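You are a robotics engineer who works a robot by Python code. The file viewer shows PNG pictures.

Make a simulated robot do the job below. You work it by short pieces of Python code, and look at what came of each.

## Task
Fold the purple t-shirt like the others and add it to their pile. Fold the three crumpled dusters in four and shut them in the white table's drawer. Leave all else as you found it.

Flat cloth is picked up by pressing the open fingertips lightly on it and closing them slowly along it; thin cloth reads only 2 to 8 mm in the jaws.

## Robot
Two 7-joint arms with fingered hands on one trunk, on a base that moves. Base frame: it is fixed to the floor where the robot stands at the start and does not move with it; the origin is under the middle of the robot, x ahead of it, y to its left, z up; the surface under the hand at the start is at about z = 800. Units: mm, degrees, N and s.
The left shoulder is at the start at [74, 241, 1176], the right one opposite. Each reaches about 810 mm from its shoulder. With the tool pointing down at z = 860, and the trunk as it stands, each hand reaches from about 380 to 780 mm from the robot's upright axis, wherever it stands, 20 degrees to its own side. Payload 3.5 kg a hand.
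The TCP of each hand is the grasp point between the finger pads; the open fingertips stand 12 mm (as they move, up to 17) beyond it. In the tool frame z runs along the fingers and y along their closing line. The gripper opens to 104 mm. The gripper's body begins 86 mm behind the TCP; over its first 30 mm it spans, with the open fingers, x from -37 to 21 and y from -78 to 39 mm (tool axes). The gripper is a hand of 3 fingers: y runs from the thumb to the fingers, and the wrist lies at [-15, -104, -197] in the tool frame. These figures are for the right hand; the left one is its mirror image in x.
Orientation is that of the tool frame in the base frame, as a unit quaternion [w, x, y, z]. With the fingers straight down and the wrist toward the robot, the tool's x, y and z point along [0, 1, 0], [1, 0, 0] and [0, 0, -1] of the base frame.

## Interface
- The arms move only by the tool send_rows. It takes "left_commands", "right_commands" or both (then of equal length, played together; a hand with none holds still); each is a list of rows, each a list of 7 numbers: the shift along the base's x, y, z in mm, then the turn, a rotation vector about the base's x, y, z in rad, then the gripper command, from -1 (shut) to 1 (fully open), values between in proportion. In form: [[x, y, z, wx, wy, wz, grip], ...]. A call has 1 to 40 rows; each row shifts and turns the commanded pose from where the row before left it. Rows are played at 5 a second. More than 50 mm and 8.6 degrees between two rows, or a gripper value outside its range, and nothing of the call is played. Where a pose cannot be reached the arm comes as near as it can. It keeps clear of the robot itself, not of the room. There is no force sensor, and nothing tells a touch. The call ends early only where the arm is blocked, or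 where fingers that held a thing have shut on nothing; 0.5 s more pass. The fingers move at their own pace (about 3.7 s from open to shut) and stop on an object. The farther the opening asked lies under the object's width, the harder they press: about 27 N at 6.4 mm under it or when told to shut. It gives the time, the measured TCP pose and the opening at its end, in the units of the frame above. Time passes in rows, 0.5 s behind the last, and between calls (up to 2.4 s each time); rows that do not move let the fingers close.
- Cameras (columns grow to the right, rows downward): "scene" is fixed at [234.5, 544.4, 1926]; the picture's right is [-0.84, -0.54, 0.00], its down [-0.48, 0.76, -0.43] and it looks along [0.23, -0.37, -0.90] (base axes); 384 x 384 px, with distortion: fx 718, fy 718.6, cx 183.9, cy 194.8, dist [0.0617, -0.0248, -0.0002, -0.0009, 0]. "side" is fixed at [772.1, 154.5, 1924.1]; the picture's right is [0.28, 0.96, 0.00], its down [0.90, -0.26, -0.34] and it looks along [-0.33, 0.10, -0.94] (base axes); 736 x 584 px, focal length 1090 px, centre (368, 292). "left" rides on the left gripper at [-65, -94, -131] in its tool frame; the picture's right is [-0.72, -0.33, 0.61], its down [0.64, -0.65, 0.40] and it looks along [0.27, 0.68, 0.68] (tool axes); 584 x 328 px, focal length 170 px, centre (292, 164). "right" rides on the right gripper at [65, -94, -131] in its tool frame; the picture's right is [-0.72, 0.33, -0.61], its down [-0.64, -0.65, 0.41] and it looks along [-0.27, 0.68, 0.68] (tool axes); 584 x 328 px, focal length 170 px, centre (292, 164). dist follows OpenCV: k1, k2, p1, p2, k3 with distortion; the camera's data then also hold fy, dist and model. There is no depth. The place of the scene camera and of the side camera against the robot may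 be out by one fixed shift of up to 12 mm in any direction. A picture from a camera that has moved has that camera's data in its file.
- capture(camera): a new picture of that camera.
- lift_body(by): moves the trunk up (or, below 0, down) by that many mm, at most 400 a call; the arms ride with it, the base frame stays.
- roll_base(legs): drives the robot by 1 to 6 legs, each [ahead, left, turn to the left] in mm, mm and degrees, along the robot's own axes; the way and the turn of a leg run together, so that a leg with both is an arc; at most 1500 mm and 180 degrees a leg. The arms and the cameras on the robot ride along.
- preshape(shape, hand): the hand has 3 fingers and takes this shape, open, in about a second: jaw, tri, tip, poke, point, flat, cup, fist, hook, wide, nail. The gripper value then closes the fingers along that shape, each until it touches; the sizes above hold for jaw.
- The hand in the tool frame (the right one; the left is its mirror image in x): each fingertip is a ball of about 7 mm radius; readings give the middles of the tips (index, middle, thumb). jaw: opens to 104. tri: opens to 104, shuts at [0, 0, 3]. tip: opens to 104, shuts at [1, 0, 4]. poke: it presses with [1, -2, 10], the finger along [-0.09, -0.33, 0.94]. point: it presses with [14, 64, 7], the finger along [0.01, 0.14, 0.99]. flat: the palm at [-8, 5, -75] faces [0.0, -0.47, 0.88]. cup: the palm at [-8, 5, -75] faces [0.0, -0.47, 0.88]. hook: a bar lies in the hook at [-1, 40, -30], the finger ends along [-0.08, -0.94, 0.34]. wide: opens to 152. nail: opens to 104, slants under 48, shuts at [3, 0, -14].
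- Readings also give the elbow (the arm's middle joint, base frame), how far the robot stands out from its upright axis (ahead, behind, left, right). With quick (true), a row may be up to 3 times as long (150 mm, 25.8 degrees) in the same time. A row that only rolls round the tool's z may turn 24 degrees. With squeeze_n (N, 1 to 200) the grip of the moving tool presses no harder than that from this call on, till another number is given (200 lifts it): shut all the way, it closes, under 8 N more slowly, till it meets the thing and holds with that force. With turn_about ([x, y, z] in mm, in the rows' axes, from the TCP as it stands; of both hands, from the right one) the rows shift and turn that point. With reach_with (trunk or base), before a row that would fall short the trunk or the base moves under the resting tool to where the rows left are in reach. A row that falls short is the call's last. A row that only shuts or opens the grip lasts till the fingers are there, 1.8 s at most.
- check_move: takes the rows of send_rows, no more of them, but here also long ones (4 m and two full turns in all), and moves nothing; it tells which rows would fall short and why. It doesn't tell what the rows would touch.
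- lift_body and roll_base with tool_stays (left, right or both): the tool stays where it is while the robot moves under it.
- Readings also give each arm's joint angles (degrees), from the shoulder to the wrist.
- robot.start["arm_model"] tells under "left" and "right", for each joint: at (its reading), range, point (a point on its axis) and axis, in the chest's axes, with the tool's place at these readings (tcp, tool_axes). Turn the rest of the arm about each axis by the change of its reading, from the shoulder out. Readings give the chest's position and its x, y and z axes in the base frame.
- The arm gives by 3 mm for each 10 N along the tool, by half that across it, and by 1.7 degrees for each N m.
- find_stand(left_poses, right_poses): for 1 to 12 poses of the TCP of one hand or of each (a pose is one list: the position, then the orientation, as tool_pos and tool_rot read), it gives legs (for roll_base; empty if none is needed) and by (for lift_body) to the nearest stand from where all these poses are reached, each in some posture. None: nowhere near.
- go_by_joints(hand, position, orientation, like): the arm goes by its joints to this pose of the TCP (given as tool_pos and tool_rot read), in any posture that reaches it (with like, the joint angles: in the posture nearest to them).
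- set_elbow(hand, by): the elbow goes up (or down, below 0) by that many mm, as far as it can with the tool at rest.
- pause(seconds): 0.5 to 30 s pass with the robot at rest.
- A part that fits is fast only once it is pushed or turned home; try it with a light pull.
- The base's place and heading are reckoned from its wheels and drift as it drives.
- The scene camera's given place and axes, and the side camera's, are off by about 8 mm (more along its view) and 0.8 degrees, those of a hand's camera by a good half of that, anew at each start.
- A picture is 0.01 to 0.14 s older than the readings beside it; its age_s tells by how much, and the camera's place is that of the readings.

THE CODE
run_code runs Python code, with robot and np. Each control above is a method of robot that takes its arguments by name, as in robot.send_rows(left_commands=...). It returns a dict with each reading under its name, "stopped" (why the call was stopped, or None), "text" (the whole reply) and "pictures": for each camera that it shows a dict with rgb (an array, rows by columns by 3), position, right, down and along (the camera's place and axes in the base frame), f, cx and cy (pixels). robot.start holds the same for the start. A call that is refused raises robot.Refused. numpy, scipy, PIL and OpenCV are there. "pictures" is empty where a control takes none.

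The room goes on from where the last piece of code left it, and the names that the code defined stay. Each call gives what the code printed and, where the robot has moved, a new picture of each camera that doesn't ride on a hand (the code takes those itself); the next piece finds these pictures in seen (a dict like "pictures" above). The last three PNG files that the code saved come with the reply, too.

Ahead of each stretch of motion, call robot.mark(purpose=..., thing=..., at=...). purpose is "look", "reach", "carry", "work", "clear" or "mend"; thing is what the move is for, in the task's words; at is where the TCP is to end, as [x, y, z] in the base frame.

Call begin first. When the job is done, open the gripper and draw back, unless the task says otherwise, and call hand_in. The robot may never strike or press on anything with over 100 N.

Request:
begin()

```text
The code runs in /workdir/runs/start0.
time: 0.0
left_tool_pos: [316.9, 410.9, 922.7]
left_tool_rot: [0.0, 0.708, 0.707, 0.0]
left_grip_width: 103.7
left_shape: jaw
left_fingertips: [[-6.2, 58.6, 3.0], [10.9, 59.2, 4.1], [-0.3, -59.3, 2.3]]
left_joint angles: [-42.1, 49.9, 52.9, 143.2, 59.7, -71.0, 18.8]
left_elbow: [-52.0, 486.0, 1051.0]
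right_tool_pos: [493.6, 61.4, 1103.3]
right_tool_rot: [0.001, 0.707, 0.707, -0.001]
right_grip_width: 103.7
right_shape: jaw
right_fingertips: [[5.5, 57.7, 2.9], [-10.7, 58.8, 4.3], [-0.5, -59.2, 3.1]]
right_joint angles: [111.5, 2.9, -80.6, 92.1, 66.0, -98.3, 85.4]
right_elbow: [368.0, -228.0, 1249.0]
trunk travel left (down, up): [-273.0, 481.0]
robot x, y, heading: [-0.1, 0.7, 0.1]
stands out: [570.0, 240.0, 560.0, 300.0]
chest position: [53.9, 0.0, 1179.5]
chest axes: [[0.9887, 0.0, -0.1496], [0.0, 1.0, 0.0], [0.1496, 0.0, 0.9887]]
at 0 s; pictures: scene, side
```

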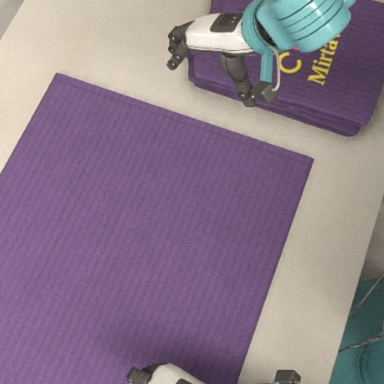

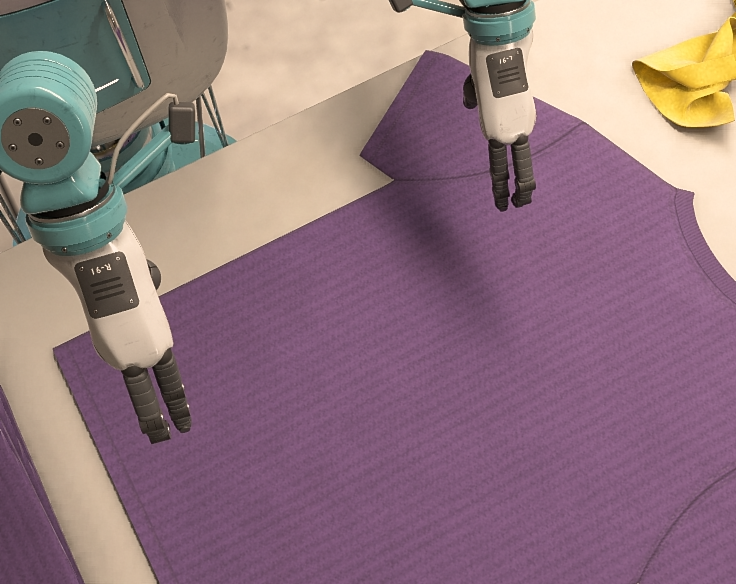

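```python
from PIL import Image
import json
for k,v in robot.start.items():
    if k not in('pictures','text'): print(k, v)
P={}
for c in ['left','right','scene','side']:
    r=robot.capture(camera=c)
    p=r['pictures'][c]; P[c]=p
    print(c,{k:v for k,v in p.items() if k!='rgb'})
    if c in('left','right'):
        Image.fromarray(p['rgb']).resize((1168*1,656),Image.LANCZOS).save(c+'.png')
Image.fromarray(P['scene']['rgb']).resize((1152,1152),Image.LANCZOS).save('scene.png')
```

```text
stopped None
time 0.0
left_tool_pos [316.9, 410.9, 922.7]
left_tool_rot [0.0, 0.708, 0.707, 0.0]
left_grip_width 103.7
left_shape jaw
left_fingertips [[-6.2, 58.6, 3.0], [10.9, 59.2, 4.1], [-0.3, -59.3, 2.3]]
left_joint angles [-42.1, 49.9, 52.9, 143.2, 59.7, -71.0, 18.8]
left_elbow [-52.0, 486.0, 1051.0]
right_tool_pos [493.6, 61.4, 1103.3]
right_tool_rot [0.001, 0.707, 0.707, -0.001]
right_grip_width 103.7
right_shape jaw
right_fingertips [[5.5, 57.7, 2.9], [-10.7, 58.8, 4.3], [-0.5, -59.2, 3.1]]
right_joint angles [111.5, 2.9, -80.6, 92.1, 66.0, -98.3, 85.4]
right_elbow [368.0, -228.0, 1249.0]
trunk travel left (down, up) [-273.0, 481.0]
robot x, y, heading [-0.1, 0.7, 0.1]
stands out [570.0, 240.0, 560.0, 300.0]
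chest position [53.9, 0.0, 1179.5]
chest axes [[0.9887, 0.0, -0.1496], [0.0, 1.0, 0.0], [0.1496, 0.0, 0.9887]]
arm_model {'left': {'at': [-42.12, 49.92, 52.95, 143.21, 59.66, -70.99, 18.75], 'range': [[-66.0, 170.0], [-23.0, 147.0], [-147.0, 147.0], [2.0, 144.0], [-164.0, 164.0], [-115.0, 115.0], [-172.0, 172.0]], 'point': [[20.0, 173.5, 0.0], [20.0, 240.5, 0.0], [-19.1, 309.7, -43.2], [-85.6, 486.0, -142.6], [3.1, 483.9, -113.1], [165.7, 426.1, -35.1], [205.0, 426.1, -73.6]], 'axis': [[0.0, -1.0, 0.0], [0.7417, 0.0, -0.6707], [0.4319, -0.7651, 0.4776], [0.2827, -0.388, -0.8772], [-0.8588, 0.305, -0.4117], [-0.226, -0.9466, -0.2299], [-0.7144, 0.0006, 0.6997]], 'slides': [False, False, False, False, False, False, False], 'tcp': [298.5, 410.9, -214.5], 'tool_axes': [[0.0011, 1.0, 0.0003], [0.9888, -0.0011, 0.1495], [0.1495, 0.0001, -0.9888]]}, 'right': {'at': [111.51, 2.95, -80.58, 92.14, 65.96, -98.3, 85.36], 'range': [[-66.0, 170.0], [-23.0, 147.0], [-147.0, 147.0], [2.0, 144.0], [-164.0, 164.0], [-115.0, 115.0], [-172.0, 172.0]], 'point': [[20.0, -173.5, 0.0], [20.0, -240.5, 0.0], [104.1, -245.2, 33.1], [299.8, -227.7, 115.4], [322.3, -140.3, 140.1], [313.3, 46.5, 169.8], [352.6, 46.4, 131.4]], 'axis': [[0.0, -1.0, 0.0], [0.3667, 0.0, -0.9303], [0.9291, -0.0515, 0.3663], [-0.3696, -0.1635, 0.9147], [-0.0475, 0.9864, 0.1571], [0.6969, -0.0799, 0.7127], [0.715, -0.0006, -0.6991]], 'slides': [False, False, False, False, False, False, False], 'tcp': [446.2, 61.4, -9.5], 'tool_axes': [[-0.0003, 1.0, -0.0012], [0.9886, 0.0005, 0.1503], [0.1503, -0.0011, -0.9886]]}}
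left {'position': array([ 223.5,  346.4, 1053.8]), 'right': array([-0.3258, -0.7189, -0.6141]), 'down': array([-0.6526,  0.6409, -0.4041]), 'along': array([ 0.684 ,  0.2691, -0.6779]), 'f': 170.1, 'cx': 292.0, 'cy': 164.0, 'age_s': 0.049}
right {'position': array([ 399.6,  124.9, 1234.3]), 'right': array([ 0.3266, -0.7182,  0.6144]), 'down': array([-0.651 , -0.6422, -0.4047]), 'along': array([ 0.6853, -0.2678, -0.6773]), 'f': 170.1, 'cx': 292.0, 'cy': 164.0, 'age_s': 0.027}
scene {'position': array([ 234.5,  544.4, 1926. ]), 'right': array([-0.8436, -0.537 ,  0.    ]), 'down': array([-0.4839,  0.7602, -0.4336]), 'along': array([ 0.2328, -0.3658, -0.9011]), 'f': 718.0, 'cx': 183.9, 'cy': 194.8, 'fy': 718.6, 'dist': array([ 0.0617, -0.0248, -0.0002, -0.0009,  0.    ]), 'model': 'radial', 'age_s': 0.065}
side {'position': array([ 772.1,  154.5, 1924.1]), 'right': array([0.2773, 0.9608, 0.    ]), 'down': array([ 0.9021, -0.2603, -0.3441]), 'along': array([-0.3306,  0.0954, -0.9389]), 'f': 1089.8, 'cx': 368.0, 'cy': 292.0, 'age_s': 0.076}
at 0 s; pictures: left.png, right.png, scene.png
```

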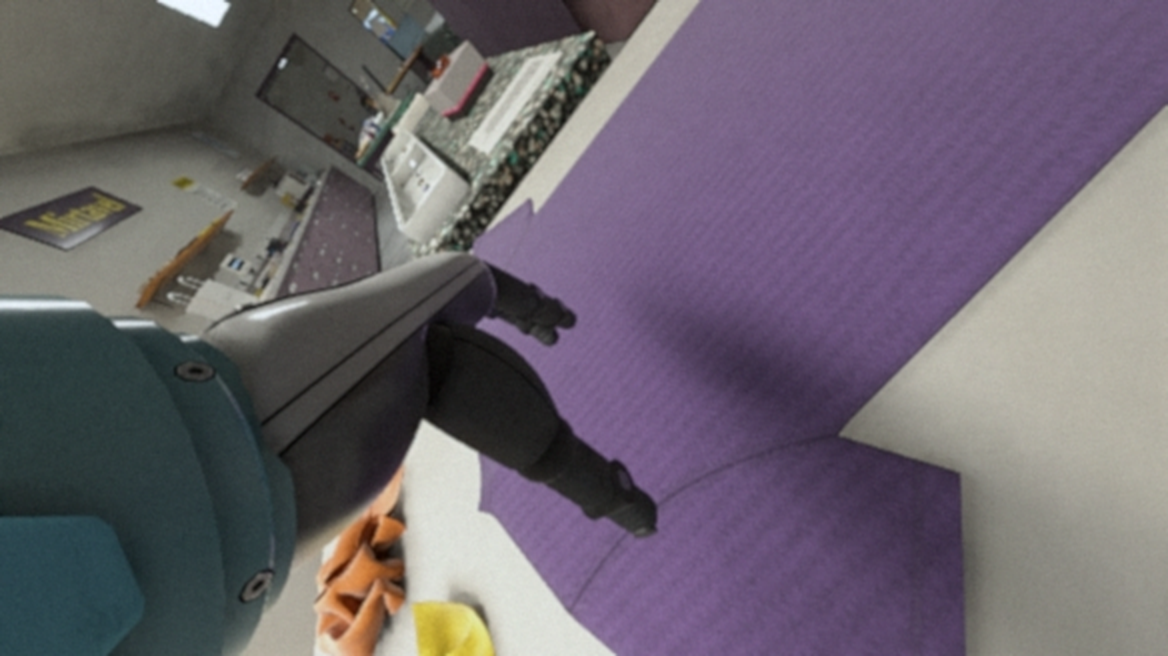

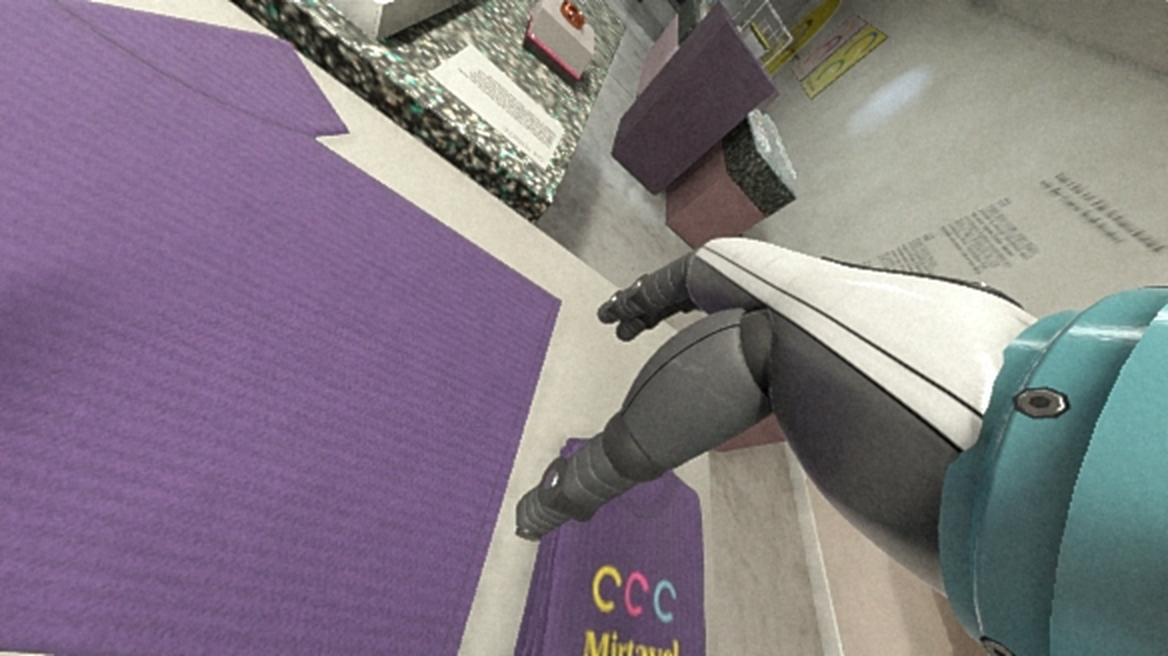

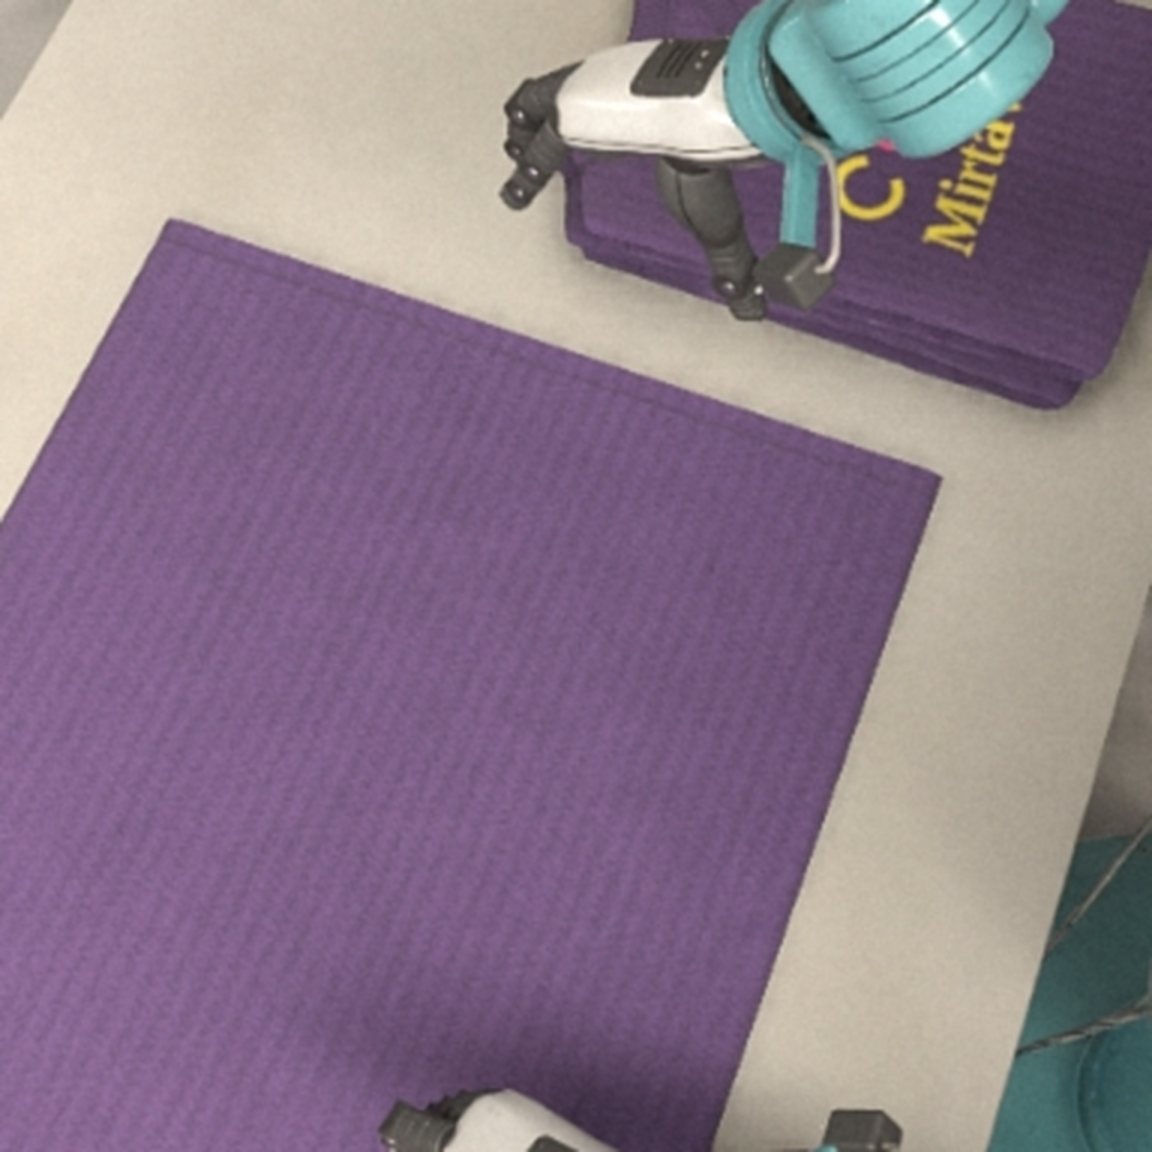

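```python
import cv2
from scipy.spatial.transform import Rotation as Rot
from PIL import ImageDraw
def proj(p,X):
    X=np.asarray(X,float); d=X-np.array(p['position'])
    z=d@np.array(p['along']); x=d@np.array(p['right'])/z; y=d@np.array(p['down'])/z
    if 'dist' in p:
        k1,k2,p1,p2,k3=p['dist']; r2=x*x+y*y
        g=1+k1*r2+k2*r2*r2+k3*r2**3
        x,y=x*g+2*p1*x*y+p2*(r2+2*x*x), y*g+p1*(r2+2*y*y)+2*p2*x*y
        bad=r2>1.0
    else: bad=np.zeros_like(z,bool)
    u=p['cx']+p['f']*x; v=p['cy']+p.get('fy',p['f'])*y
    bad=bad|(z<=1)
    return np.stack([np.where(bad,-1e4,u),np.where(bad,-1e4,v)],-1)
def ray(p,u,v):
    if 'dist' in p:
        K=np.array([[p['f'],0,p['cx']],[0,p['fy'],p['cy']],[0,0,1.]])
        x,y=cv2.undistortPoints(np.array([[[u,v]]],float),K,np.array(p['dist'],float))[0,0]
    else: x=(u-p['cx'])/p['f']; y=(v-p['cy'])/p['f']
    d=np.array(p['along'])+x*np.array(p['right'])+y*np.array(p['down'])
    return d/np.linalg.norm(d)
def unp(p,u,v,z=800):
    d=ray(p,u,v); o=np.array(p['position']); return o+d*(z-o[2])/d[2]
def tri(obs):
    A=np.zeros((3,3));b=np.zeros(3)
    for p,u,v in obs:
        d=ray(p,u,v);M=np.eye(3)-np.outer(d,d);A+=M;b+=M@np.array(p['position'])
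    X=np.linalg.solve(A,b)
    return X,[float(np.linalg.norm(np.cross(X-np.array(p['position']),ray(p,u,v)))) for p,u,v in obs]
def ortho(p,xr=(100,1100),yr=(-500,1300),z=800,s=0.7,grid=100,name=None):
    # picture up = +x, picture left = +y
    W=int((yr[1]-yr[0])*s);H=int((xr[1]-xr[0])*s)
    ys=yr[1]-(np.arange(W)+.5)/s; xs=xr[1]-(np.arange(H)+.5)/s
    Y,X=np.meshgrid(ys,xs); uv=proj(p,np.stack([X,Y,np.full_like(X,z)],-1)).astype(np.float32)
    im=cv2.remap(np.ascontiguousarray(p['rgb']),uv[...,0]-.5,uv[...,1]-.5,cv2.INTER_CUBIC)
    I=Image.fromarray(im);D=ImageDraw.Draw(I,'RGBA')
    if grid:
        for x in range(int(np.ceil(xr[0]/grid))*grid,int(xr[1])+1,grid):
            r=(xr[1]-x)*s;D.line([(0,r),(W,r)],fill=(0,255,255,70));D.text((2,r-11),str(x),fill=(255,0,0,255))
        for y in range(int(np.ceil(yr[0]/grid))*grid,int(yr[1])+1,grid):
            c=(yr[1]-y)*s;D.line([(c,0),(c,H)],fill=(0,255,255,70));D.text((c+2,2),str(y),fill=(255,0,0,255))
    if name:I.save(name)
    return I
P0=dict(P)
ims=[ortho(P[c],xr=(100,1100),yr=(-600,1400),s=0.65) for c in ['scene','side','left','right']]
def stack(ims,name,horiz=False):
    if horiz:
        I=Image.new('RGB',(sum(i.width for i in ims),max(i.height for i in ims)));o=0
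        for i in ims:I.paste(i,(o,0));o+=i.width
    else:
        I=Image.new('RGB',(max(i.width for i in ims),sum(i.height for i in ims)));o=0
        for i in ims:I.paste(i,(0,o));o+=i.height
    I.save(name)
stack(ims[:2],'a.png');stack(ims[2:],'b.png')
Image.fromarray(P['side']['rgb']).resize((1472,1168),Image.LANCZOS).save('side.png')
```

```text
at 0 s; pictures: a.png, b.png, side.png
```

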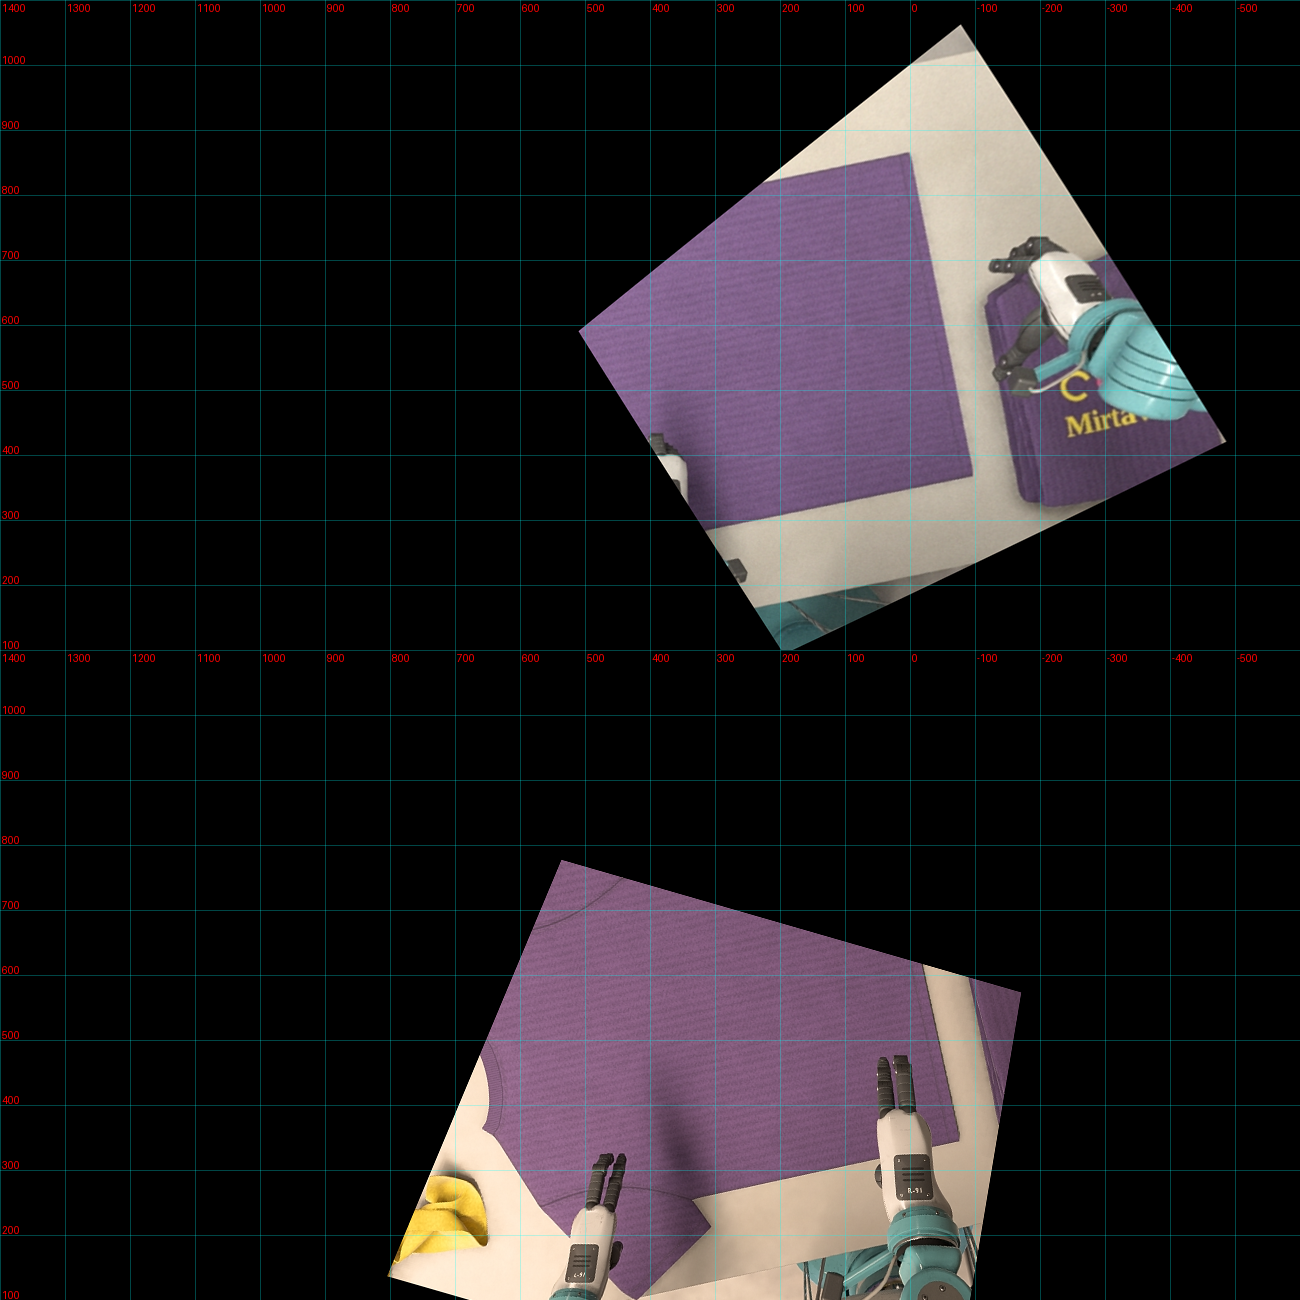

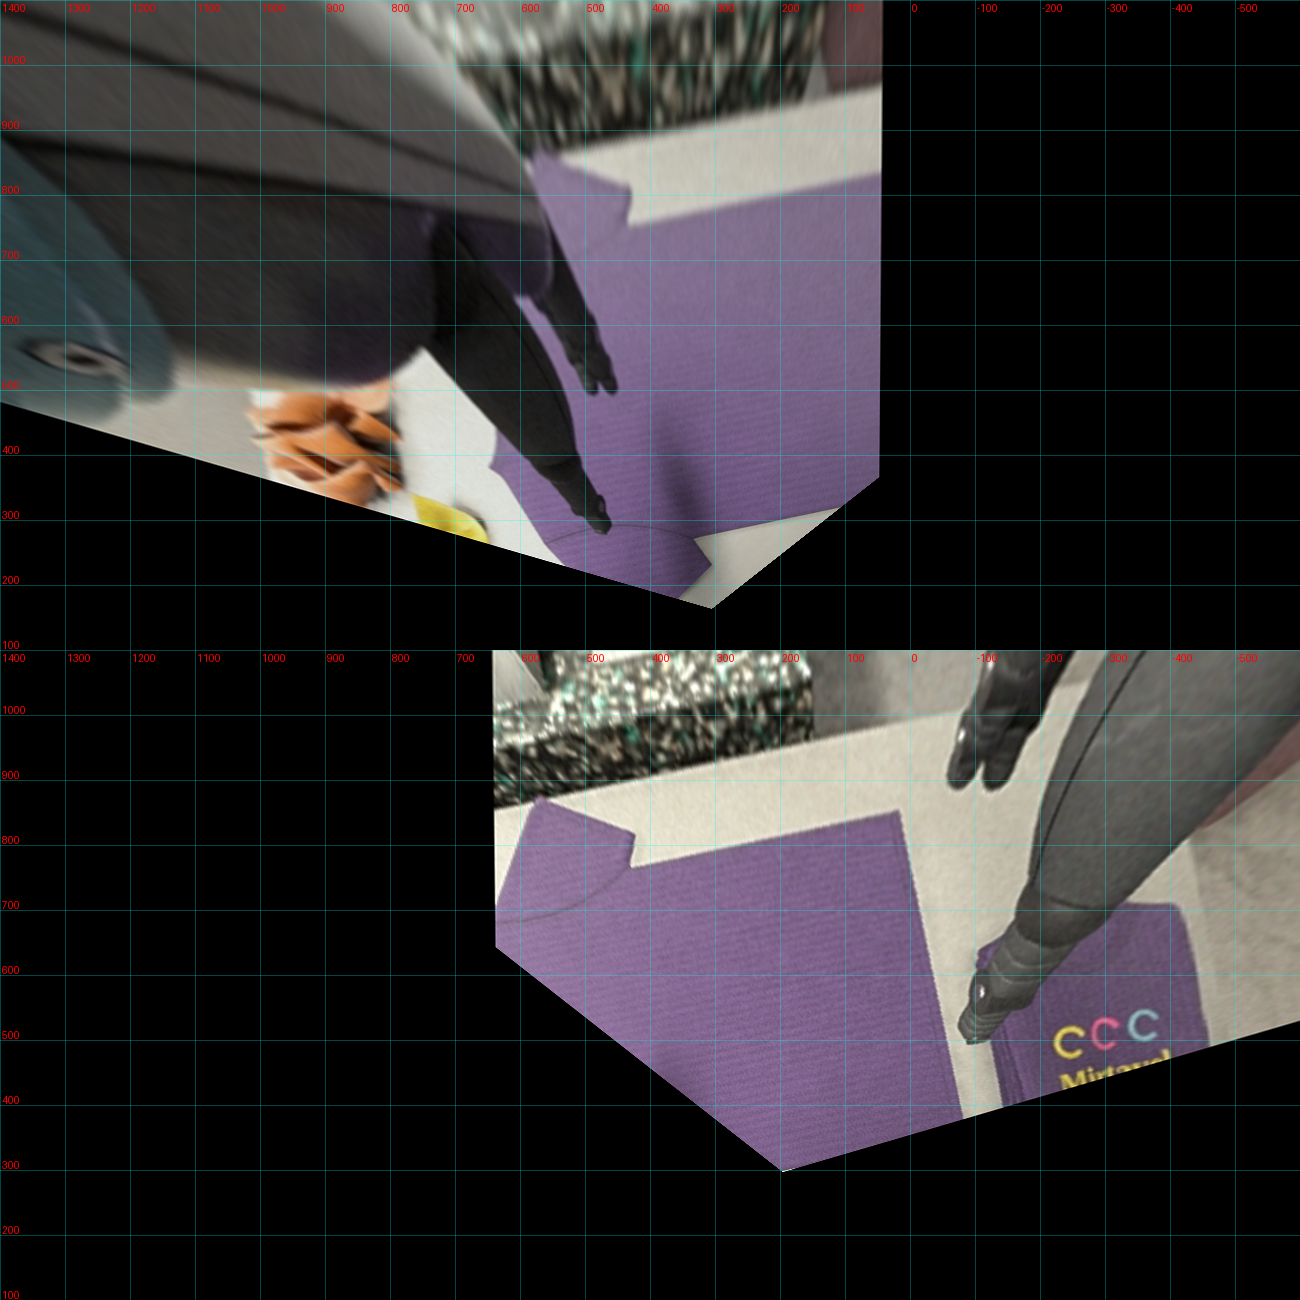

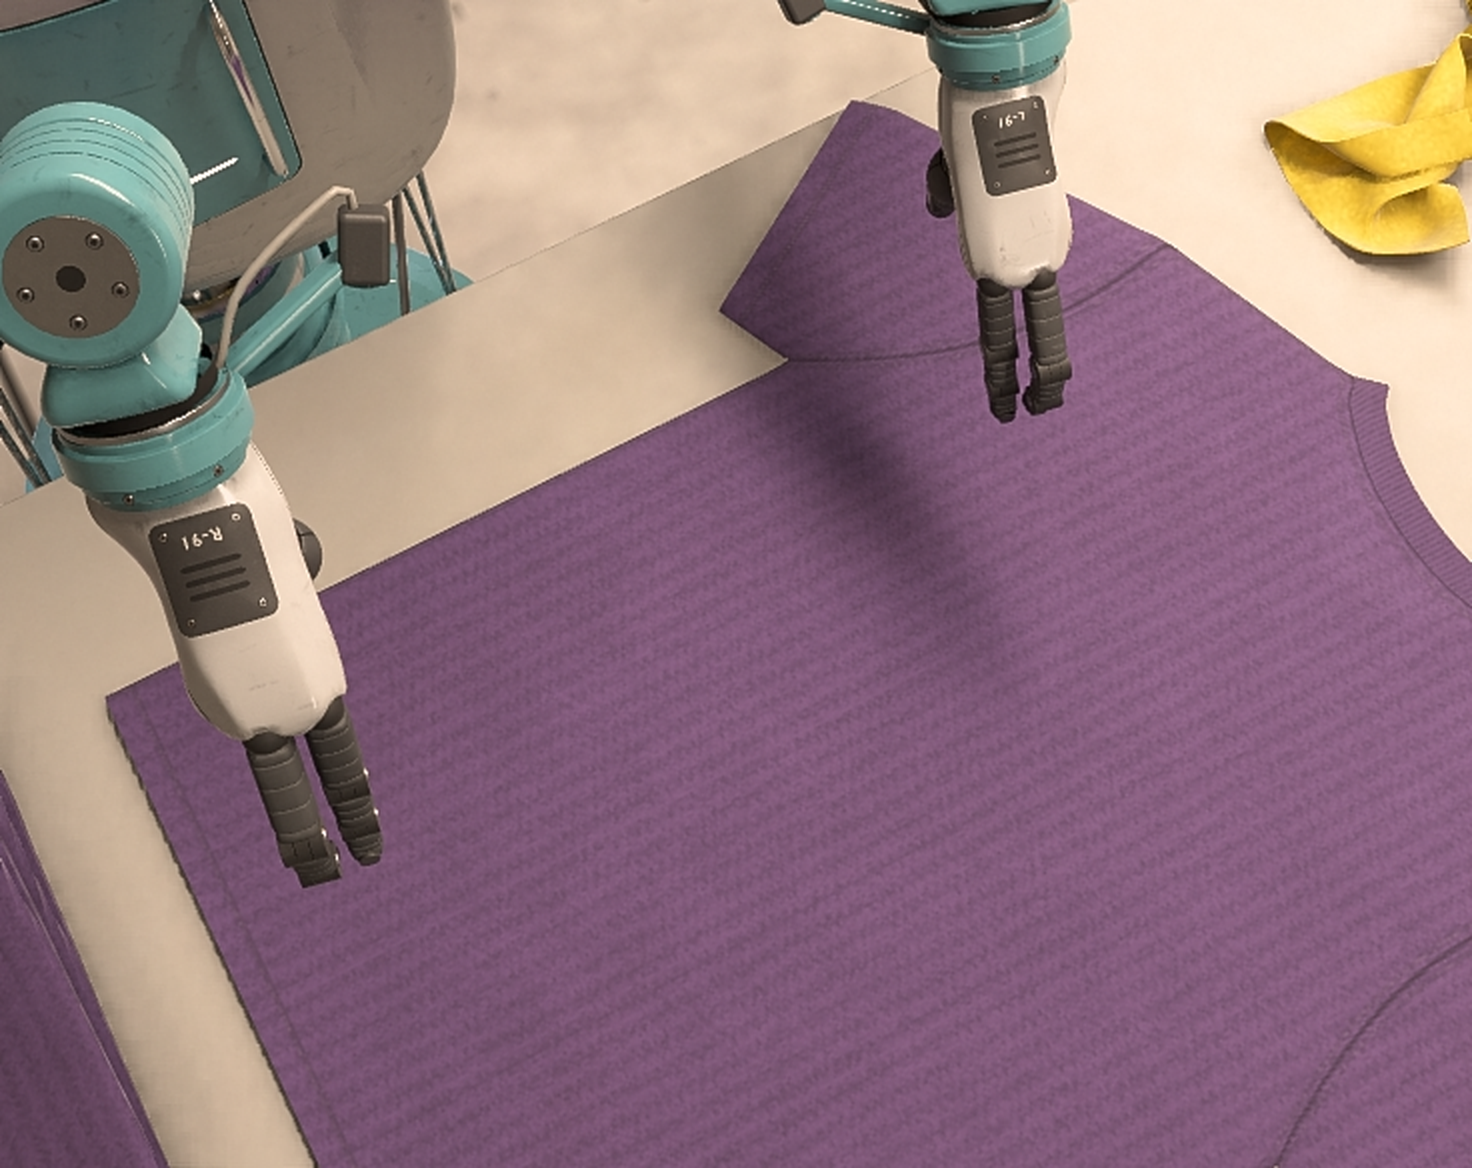

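```python
import time
def q2R(q): return Rot.from_quat([q[1],q[2],q[3],q[0]]).as_matrix()
def R2q(R):
    q=Rot.from_matrix(R).as_quat(); return [float(q[3]),float(q[0]),float(q[1]),float(q[2])]
def tips(r,h): return np.array(r[h+'_tool_pos'])+np.array(r[h+'_fingertips'])@q2R(r[h+'_tool_rot']).T
def crop(p,u,v,half=24,s=8,marks=(),label=''):
    u0=int(round(u))-half;v0=int(round(v))-half
    I=Image.fromarray(p['rgb']).crop((u0,v0,u0+2*half,v0+2*half)).resize((2*half*s,2*half*s),Image.BICUBIC)
    D=ImageDraw.Draw(I,'RGBA')
    st=10 if half<=40 else 20
    for a in range((u0//st+1)*st,u0+2*half,st): D.line([((a-u0)*s,0),((a-u0)*s,I.height)],fill=(0,255,255,60));D.text(((a-u0)*s+2,0),str(a),fill=(255,0,0))
    for a in range((v0//st+1)*st,v0+2*half,st): D.line([(0,(a-v0)*s),(I.width,(a-v0)*s)],fill=(0,255,255,60));D.text((0,(a-v0)*s+1),str(a),fill=(255,0,0))
    for m in marks:
        x=(m[0]-u0)*s;y=(m[1]-v0)*s;r=(m[2]*s if len(m)>2 else 3);D.ellipse([x-r,y-r,x+r,y+r],outline=(0,255,0))
    D.text((4,I.height-12),label,fill=(255,255,0))
    return I
def sheet(ims,name,n=4):
    w=max(i.width for i in ims);h=max(i.height for i in ims)
    I=Image.new('RGB',(w*min(n,len(ims)),h*((len(ims)+n-1)//n)))
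    for k,i in enumerate(ims):I.paste(i,((k%n)*w,(k//n)*h))
    I.save(name)
def tipmarks(p,T):
    uv=proj(p,T); z=(T-p['position'])@p['along']
    return [(a,b,7*p['f']/zz) for (a,b),zz in zip(uv,z)]
S0=robot.start
ims=[]
for c,h in [('side','left'),('side','right'),('scene','left'),('scene','right'),('left','left'),('right','right')]:
    m=tipmarks(P0[c],tips(S0,h)); print(c,h,np.round(m,1))
    ims.append(crop(P0[c],m[0][0],m[0][1],half=30,s=6,marks=m,label=c+' '+h))
    ims.append(crop(P0[c],m[2][0],m[2][1],half=30,s=6,marks=m,label=c+' '+h+' thumb'))
sheet(ims,'a.png')
L=[('scene',56,73),('scene',314,159),('side',53,348),('side',394,180),('side',360,155),('side',694,192),('side',585,122),('left',419,218),('left',480,237),('left',240,255),('left',286,305),('left',265,100),('left',268,107),('right',280,150),('right',158,69),('right',174,66)]
sheet([crop(P0[c],u,v,half=16,s=10,label=c) for c,u,v in L],'b.png')
```

```text
side left [[497.4 215.3   6.9]
 [513.5 212.    6.9]
 [467.2 114.2   6.7]]
side right [[178.9 431.2   9.1]
 [158.9 438.7   9.1]
 [139.7 296.    8.7]]
scene left [[151.9 385.5   5.1]
 [144.6 396.3   5.1]
 [223.2 438.2   5.2]]
scene right [[176.   80.    5.1]
 [181.7  72.    5. ]
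 [251.5 115.8   5.2]]
left left [[284.7 157.8   5.7]
 [275.6 166.6   5.5]
 [323.9 258.6   9.1]]
right right [[299.2 158.1   5.7]
 [307.8 166.3   5.5]
 [259.7 257.8   9. ]]
at 0 s; pictures: a.png, b.png
```

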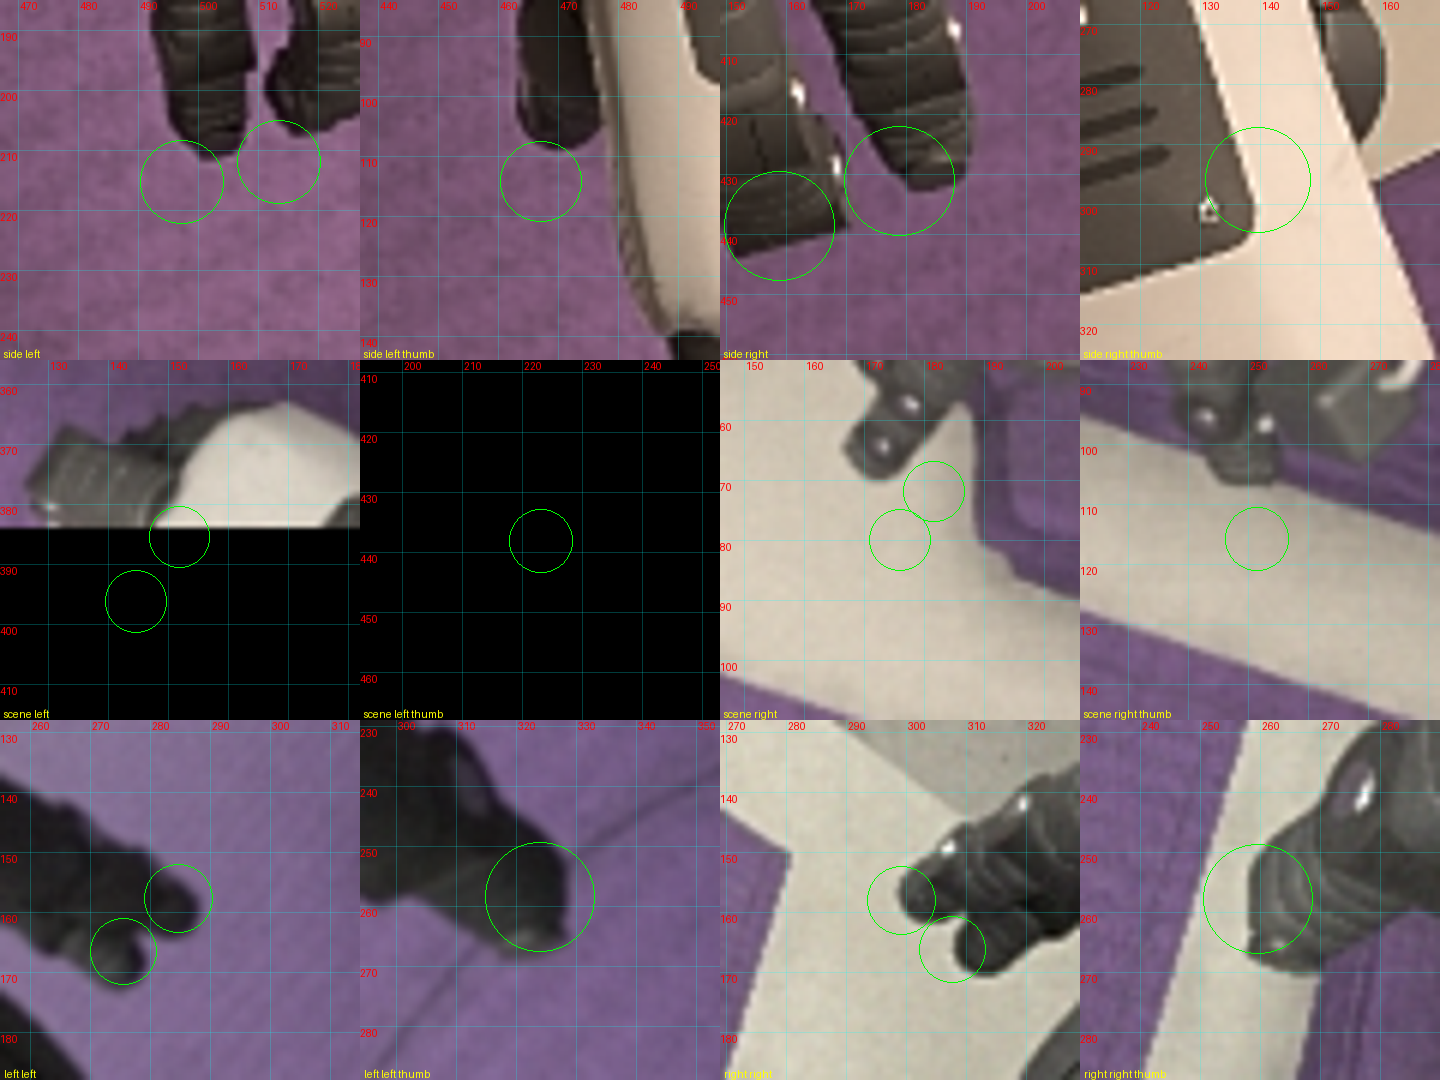

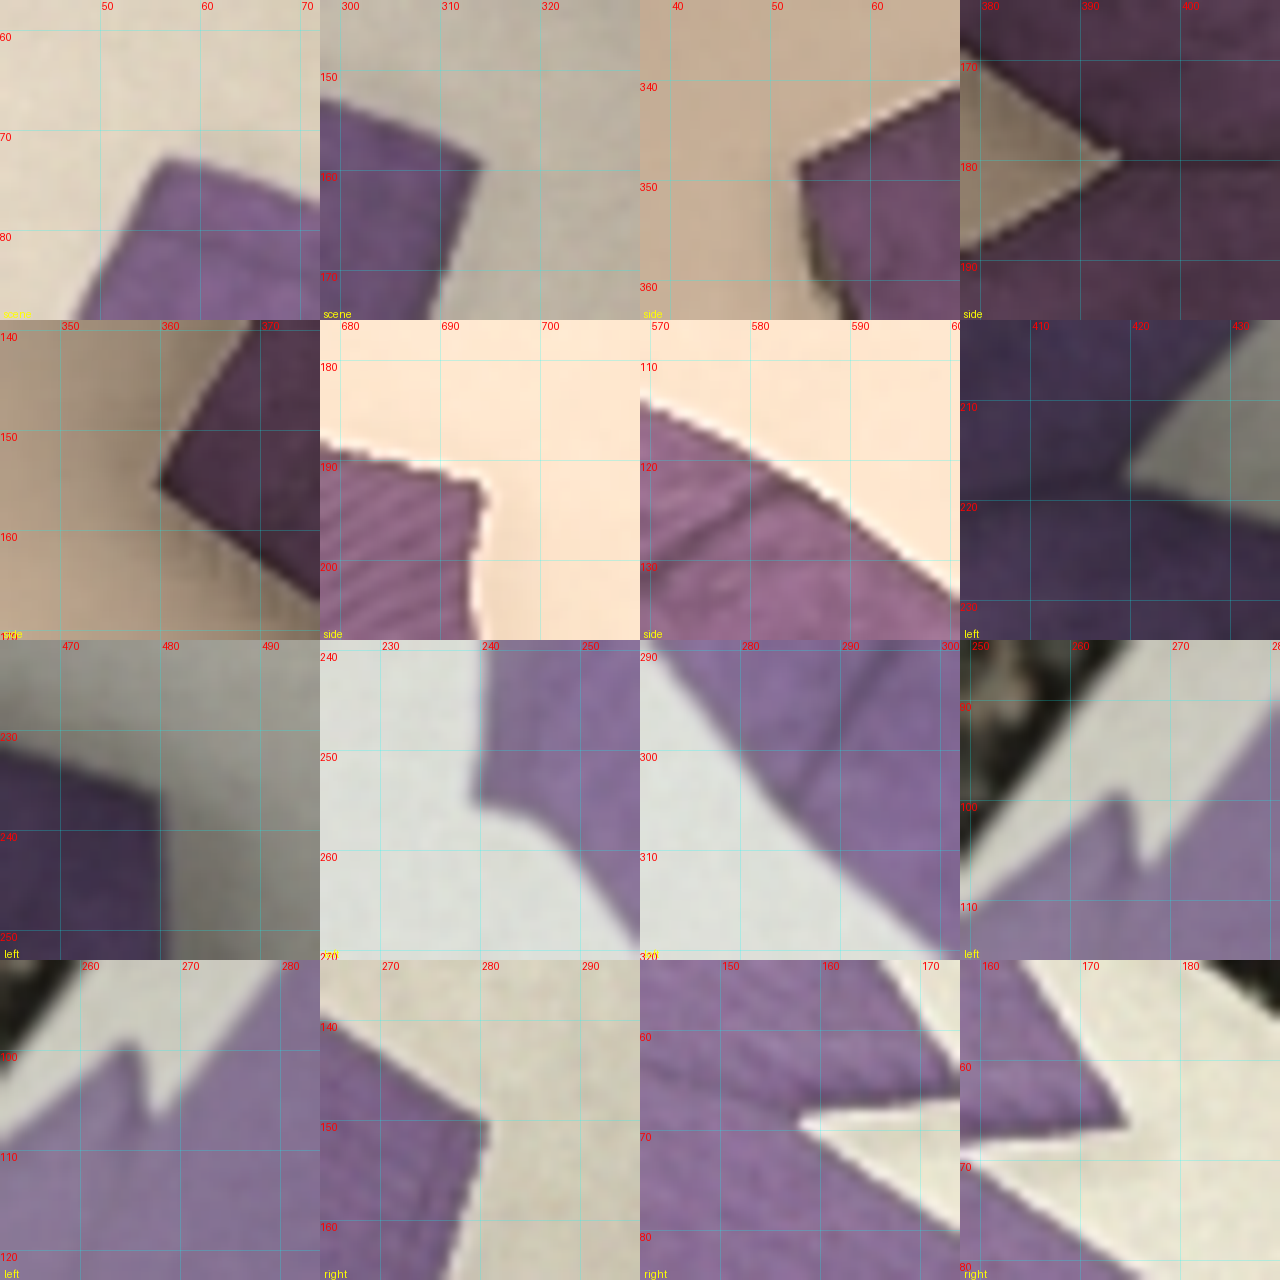

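```python
from scipy.optimize import least_squares
CAL={c:np.zeros(6) for c in['scene','side','left','right']}
def cal(p,c,x=None):
    x=CAL[c] if x is None else x
    A=np.array([p['right'],p['down'],p['along']]).T
    U_,_,V_=np.linalg.svd(A);A=U_@V_
    q=dict(p); q['position']=np.array(p['position'])+A@x[:3]
    B=A@Rot.from_rotvec(np.radians(x[3:])).as_matrix()
    q['right'],q['down'],q['along']=B.T
    return q
OBS=[]  # (cam, pic, name, u, v, sigma)
for n,l in dict(hemFar=[('scene',56.3,72.6),('right',281,150.2)],hemNear=[('scene',314.5,159),('side',52.6,348)],
  pitNear=[('side',394.5,179.6),('left',419,218)],cuffNear=[('side',359.3,155.3),('left',480,236.5)],
  colNear=[('side',694.5,192.3),('left',239,255.3)],shNear=[('side',584.3,122),('left',285,306)],
  pitFar=[('left',267,108),('right',157.3,69.3)],cuffFar=[('left',264.3,98.8),('right',175,66.6)]).items():
    for c,u,v in l: OBS.append((c,P0[c],n,u,v,0.6))
def vt(r,h,i): return tips(r,h)[i]-3*q2R(r[h+'_tool_rot'])[:,2]
FIX=[('side',P0['side'],vt(S0,'left',0),503,205.5,2),('side',P0['side'],vt(S0,'right',0),183.5,425,2.5),('side',P0['side'],vt(S0,'left',2),470,102.5,2.5),
('scene',P0['scene'],vt(S0,'right',0),172,65.5,1.5),('scene',P0['scene'],vt(S0,'right',2),249.5,103,2),
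('left',P0['left'],vt(S0,'left',0),283,158.5,2),('right',P0['right'],vt(S0,'right',0),303,157.5,2),
('left',P0['left'],vt(S0,'left',1),274.5,168,2),('right',P0['right'],vt(S0,'right',1),313,165.5,2)]
def purple(rgb):
    f=cv2.GaussianBlur(rgb.astype(np.float32),(0,0),0.7); return (0.5*(f[...,0]+f[...,2])-f[...,1])/(f.sum(-1)/3+10)
def edgepts(p,A,B,ts,w=14):
    # subpixel purple/table edge near projected 3D line, by luminance step
    g=cv2.GaussianBlur(p['rgb'][...,1].astype(np.float32),(0,0),0.8);out=[]
    for t in ts:
        a=proj(p,A+(B-A)*t);b=proj(p,A+(B-A)*(t+.01));d=(b-a)/np.linalg.norm(b-a);n=np.array([-d[1],d[0]])
        s=np.arange(-w,w,.25);pts=a+s[:,None]*n
        if pts.min()<2 or pts[:,0].max()>g.shape[1]-2 or pts[:,1].max()>g.shape[0]-2: continue
        val=cv2.remap(g,(pts[:,0]-.5).astype(np.float32)[None],(pts[:,1]-.5).astype(np.float32)[None],cv2.INTER_LINEAR)[0]
        gr=np.abs(np.convolve(np.gradient(val),np.ones(5)/5,'same'));k=gr.argmax();out.append(pts[k])
    return out
LIN=[]
def solve(show=True):
    names=sorted({o[2] for o in OBS}); cams=list(CAL)
    x0=np.concatenate([CAL[c] for c in cams]+[[803.]]+[next(unp(cal(o[1],o[0]),o[3],o[4],803) for o in OBS if o[2]==n) for n in names])
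    def f(x):
        C={c:x[6*i:6*i+6] for i,c in enumerate(cams)};zs=x[24];X=dict(zip(names,x[25:].reshape(-1,3)));r=[]
        for c in cams:
            k=1 if c in('scene','side') else .55
            r+=list(C[c][:3]/(np.array([8,8,12])*k if k==1 else np.array([3,3,4.])))+list(C[c][3:]/(.6*k))
        r.append((zs-ZPRI[0])/ZPRI[1])
        for n in names:
            if not n.startswith('_'): r.append((X[n][2]-zs)/1.)
        for c,p,n,u,v,s in OBS: r+=list((proj(cal(p,c,C[c]),X[n])-[u,v])/s)
        for c,p,Y,u,v,s in FIX: r+=list((proj(cal(p,c,C[c]),Y)-[u,v])/s)
        for c,p,n1,n2,u,v in LIN:
            q=cal(p,c,C[c]);Y=unp(q,u,v,zs);d=X[n2]-X[n1];d=d[:2]/np.linalg.norm(d[:2]);e=(Y-X[n1])[:2];r.append((d[0]*e[1]-d[1]*e[0])/2.)
        return np.array(r)
    s=least_squares(f,x0,loss='soft_l1',f_scale=2);x=s.x
    for i,c in enumerate(cams):CAL[c]=x[6*i:6*i+6]
    X=dict(zip(names,x[25:].reshape(-1,3)))
    if show:
        print('zs',x[24],'rms',np.sqrt(np.mean(s.fun**2)),'sd z',np.sqrt(np.linalg.inv(s.jac.T@s.jac)[24,24]))
        for c in cams:print(c,CAL[c].round(2))
        for n in names:print(n,X[n].round(1))
    return X,x[24]
ZPRI=(803,8)
X,zs=solve(False)
for c,n1,n2,ts in [('scene','hemNear','pitNear',[.2,.4,.6,.8]),('side','hemNear','pitNear',[.4,.6,.8]),('left','hemNear','pitNear',[.55,.7,.85]),
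   ('scene','hemNear','hemFar',[.3,.6]),('side','hemNear','hemFar',[.25,.5]),('right','hemNear','hemFar',[.1,.4,.7]),
   ('scene','hemFar','pitFar',[.2,.45]),('right','hemFar','pitFar',[.3,.7]),('left','hemFar','pitFar',[.2,.6])]:
    for u,v in edgepts(cal(P0[c],c),X[n1],X[n2],ts,w=7): LIN.append((c,P0[c],n1,n2,u,v))
X,zs=solve()
d=X['hemFar']-X['hemNear'];print('hem',np.linalg.norm(d),np.degrees(np.arctan2(d[1],d[0])))
for a,b in[('hemNear','pitNear'),('hemFar','pitFar')]:
    d=X[b]-X[a];print(np.linalg.norm(d),np.degrees(np.arctan2(d[1],d[0]))-90)
sd=cal(P0['side'],'side');sc=cal(P0['scene'],'scene');rc=cal(P0['right'],'right')
print('table front',[unp(sd,u,v,800).round() for u,v in[(2,252),(240,140),(465,36)]],[unp(sc,u,v,800).round() for u,v in[(383,196),(329,383)]])
print('table back',[unp(rc,u,v,800).round() for u,v in[(110,1),(300,130)]],[unp(sc,u,v,800).round() for u,v in[(0,41),(25,0)]])
print('table right',[unp(rc,u,v,800).round() for u,v in[(354,228),(357,325)]])
```

```text
zs 803.3805489926616 rms 0.5085661997475711 sd z 2.427710330811063
scene [ 4.36  6.42 -2.66 -0.64  0.06 -0.38]
side [-2.4  -2.02  6.97 -0.57 -0.08  0.31]
left [  0.18  -1.78 -10.2    0.15   0.15  -0.11]
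right [-2.55 -0.17 -3.03 -0.07 -0.29  0.16]
colNear [376.2 646.  803.7]
cuffFar [811.1 425.  803.8]
cuffNear [225.5 298.7 803.4]
hemFar [844.1  22.  803.3]
hemNear [352.1 -79.4 803.4]
pitFar [758.2 432.9 803.1]
pitNear [265.8 328.2 803.3]
shNear [257.7 558.2 803.3]
hem 502.330736114777 11.646088556709172
416.6010161755541 11.951752559327105
419.6963626014469 11.80962884778829
table front [array([ 226., -113.,  800.]), array([166., 173., 800.]), array([108., 463., 800.])] [array([219., -81., 800.]), array([149., 250., 800.])]
table back [array([837., 643., 800.]), array([1028.,   -3.,  800.])] [array([978.,  22., 800.]), array([999., -82., 800.])]
table right [array([ 793., -419.,  800.]), array([ 496., -472.,  800.])]
at 0 s; pictures: none, as the robot has not moved
```

```python
TH=np.radians(11.8);RT=Rot.from_euler('z',TH).as_matrix()
def B(u,v=None,z=None):
    t=np.array(u,float) if v is None else np.array([u,v,z],float)
    return t@RT.T
def T(X): return np.array(X,float)@RT
def omap(p,ur=(100,1000),vr=(-650,1100),z=803,s=0.75,grid=100,name=None,marks=()):
    W=int((vr[1]-vr[0])*s);H=int((ur[1]-ur[0])*s)
    vs=vr[1]-(np.arange(W)+.5)/s; us=ur[1]-(np.arange(H)+.5)/s
    V,U=np.meshgrid(vs,us); uv=proj(p,B(np.stack([U,V,np.full_like(U,z)],-1))).astype(np.float32)
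    im=cv2.remap(np.ascontiguousarray(p['rgb']),uv[...,0]-.5,uv[...,1]-.5,cv2.INTER_CUBIC)
    I=Image.fromarray(im);D=ImageDraw.Draw(I,'RGBA')
    if grid:
        for x in range(int(np.ceil(ur[0]/grid))*grid,int(ur[1])+1,grid):
            r=(ur[1]-x)*s;D.line([(0,r),(W,r)],fill=(0,255,255,60));D.text((2,r-11),str(x),fill=(255,0,0,255))
        for y in range(int(np.ceil(vr[0]/grid))*grid,int(vr[1])+1,grid):
            c=(vr[1]-y)*s;D.line([(c,0),(c,H)],fill=(0,255,255,60));D.text((c+2,2),str(y),fill=(255,0,0,255))
    for m in marks:
        r=(ur[1]-m[0])*s;c=(vr[1]-m[1])*s;D.ellipse([c-3,r-3,c+3,r+3],outline=(0,255,0))
    if name:I.save(name)
    return I
def cap(c):
    return cal(robot.capture(camera=c)['pictures'][c],c)
def big(p,name,s=2,box=None):
    I=Image.fromarray(p['rgb'])
    if box:I=I.crop(box)
    I=I.resize((int(I.width*s),int(I.height*s)),Image.LANCZOS)
    if name:I.save(name)
    return I
def avg(c,n=6):
    ps=[cap(c) for i in range(n)];p=dict(ps[0]);p['rgb']=np.mean([q['rgb'] for q in ps],0).round().astype(np.uint8);return p
for n in X:print(n,T(X[n]).round())
A0={c:avg(c) for c in CAL}
stack([crop(A0['scene'],290,70,half=95,s=5),crop(A0['right'],305,270,half=60,s=7)],'a.png',True)
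stack([omap(A0[c],ur=(200,720),vr=(-620,-120),z=850,s=1.4,grid=50) for c in['scene','right']],'b.png',True)
big(A0['right'],'c.png',5,(150,0,400,130))
print(robot.capture(camera='side')['time'])
```

```text
colNear [500. 555. 804.]
cuffFar [881. 250. 804.]
cuffNear [282. 246. 803.]
hemFar [ 831. -151.  803.]
hemNear [ 328. -150.  803.]
pitFar [831. 269. 803.]
pitNear [327. 267. 803.]
shNear [366. 494. 803.]
Traceback (most recent call last):
  File "code5", line 37, in <module>
    print(robot.capture(camera='side')['time'])
          ~~~~~~~~~~~~~~~~~~~~~~~~~~~~^^^^^^^^
KeyError: 'time'
at 0 s; pictures: a.png, b.png, c.png
```

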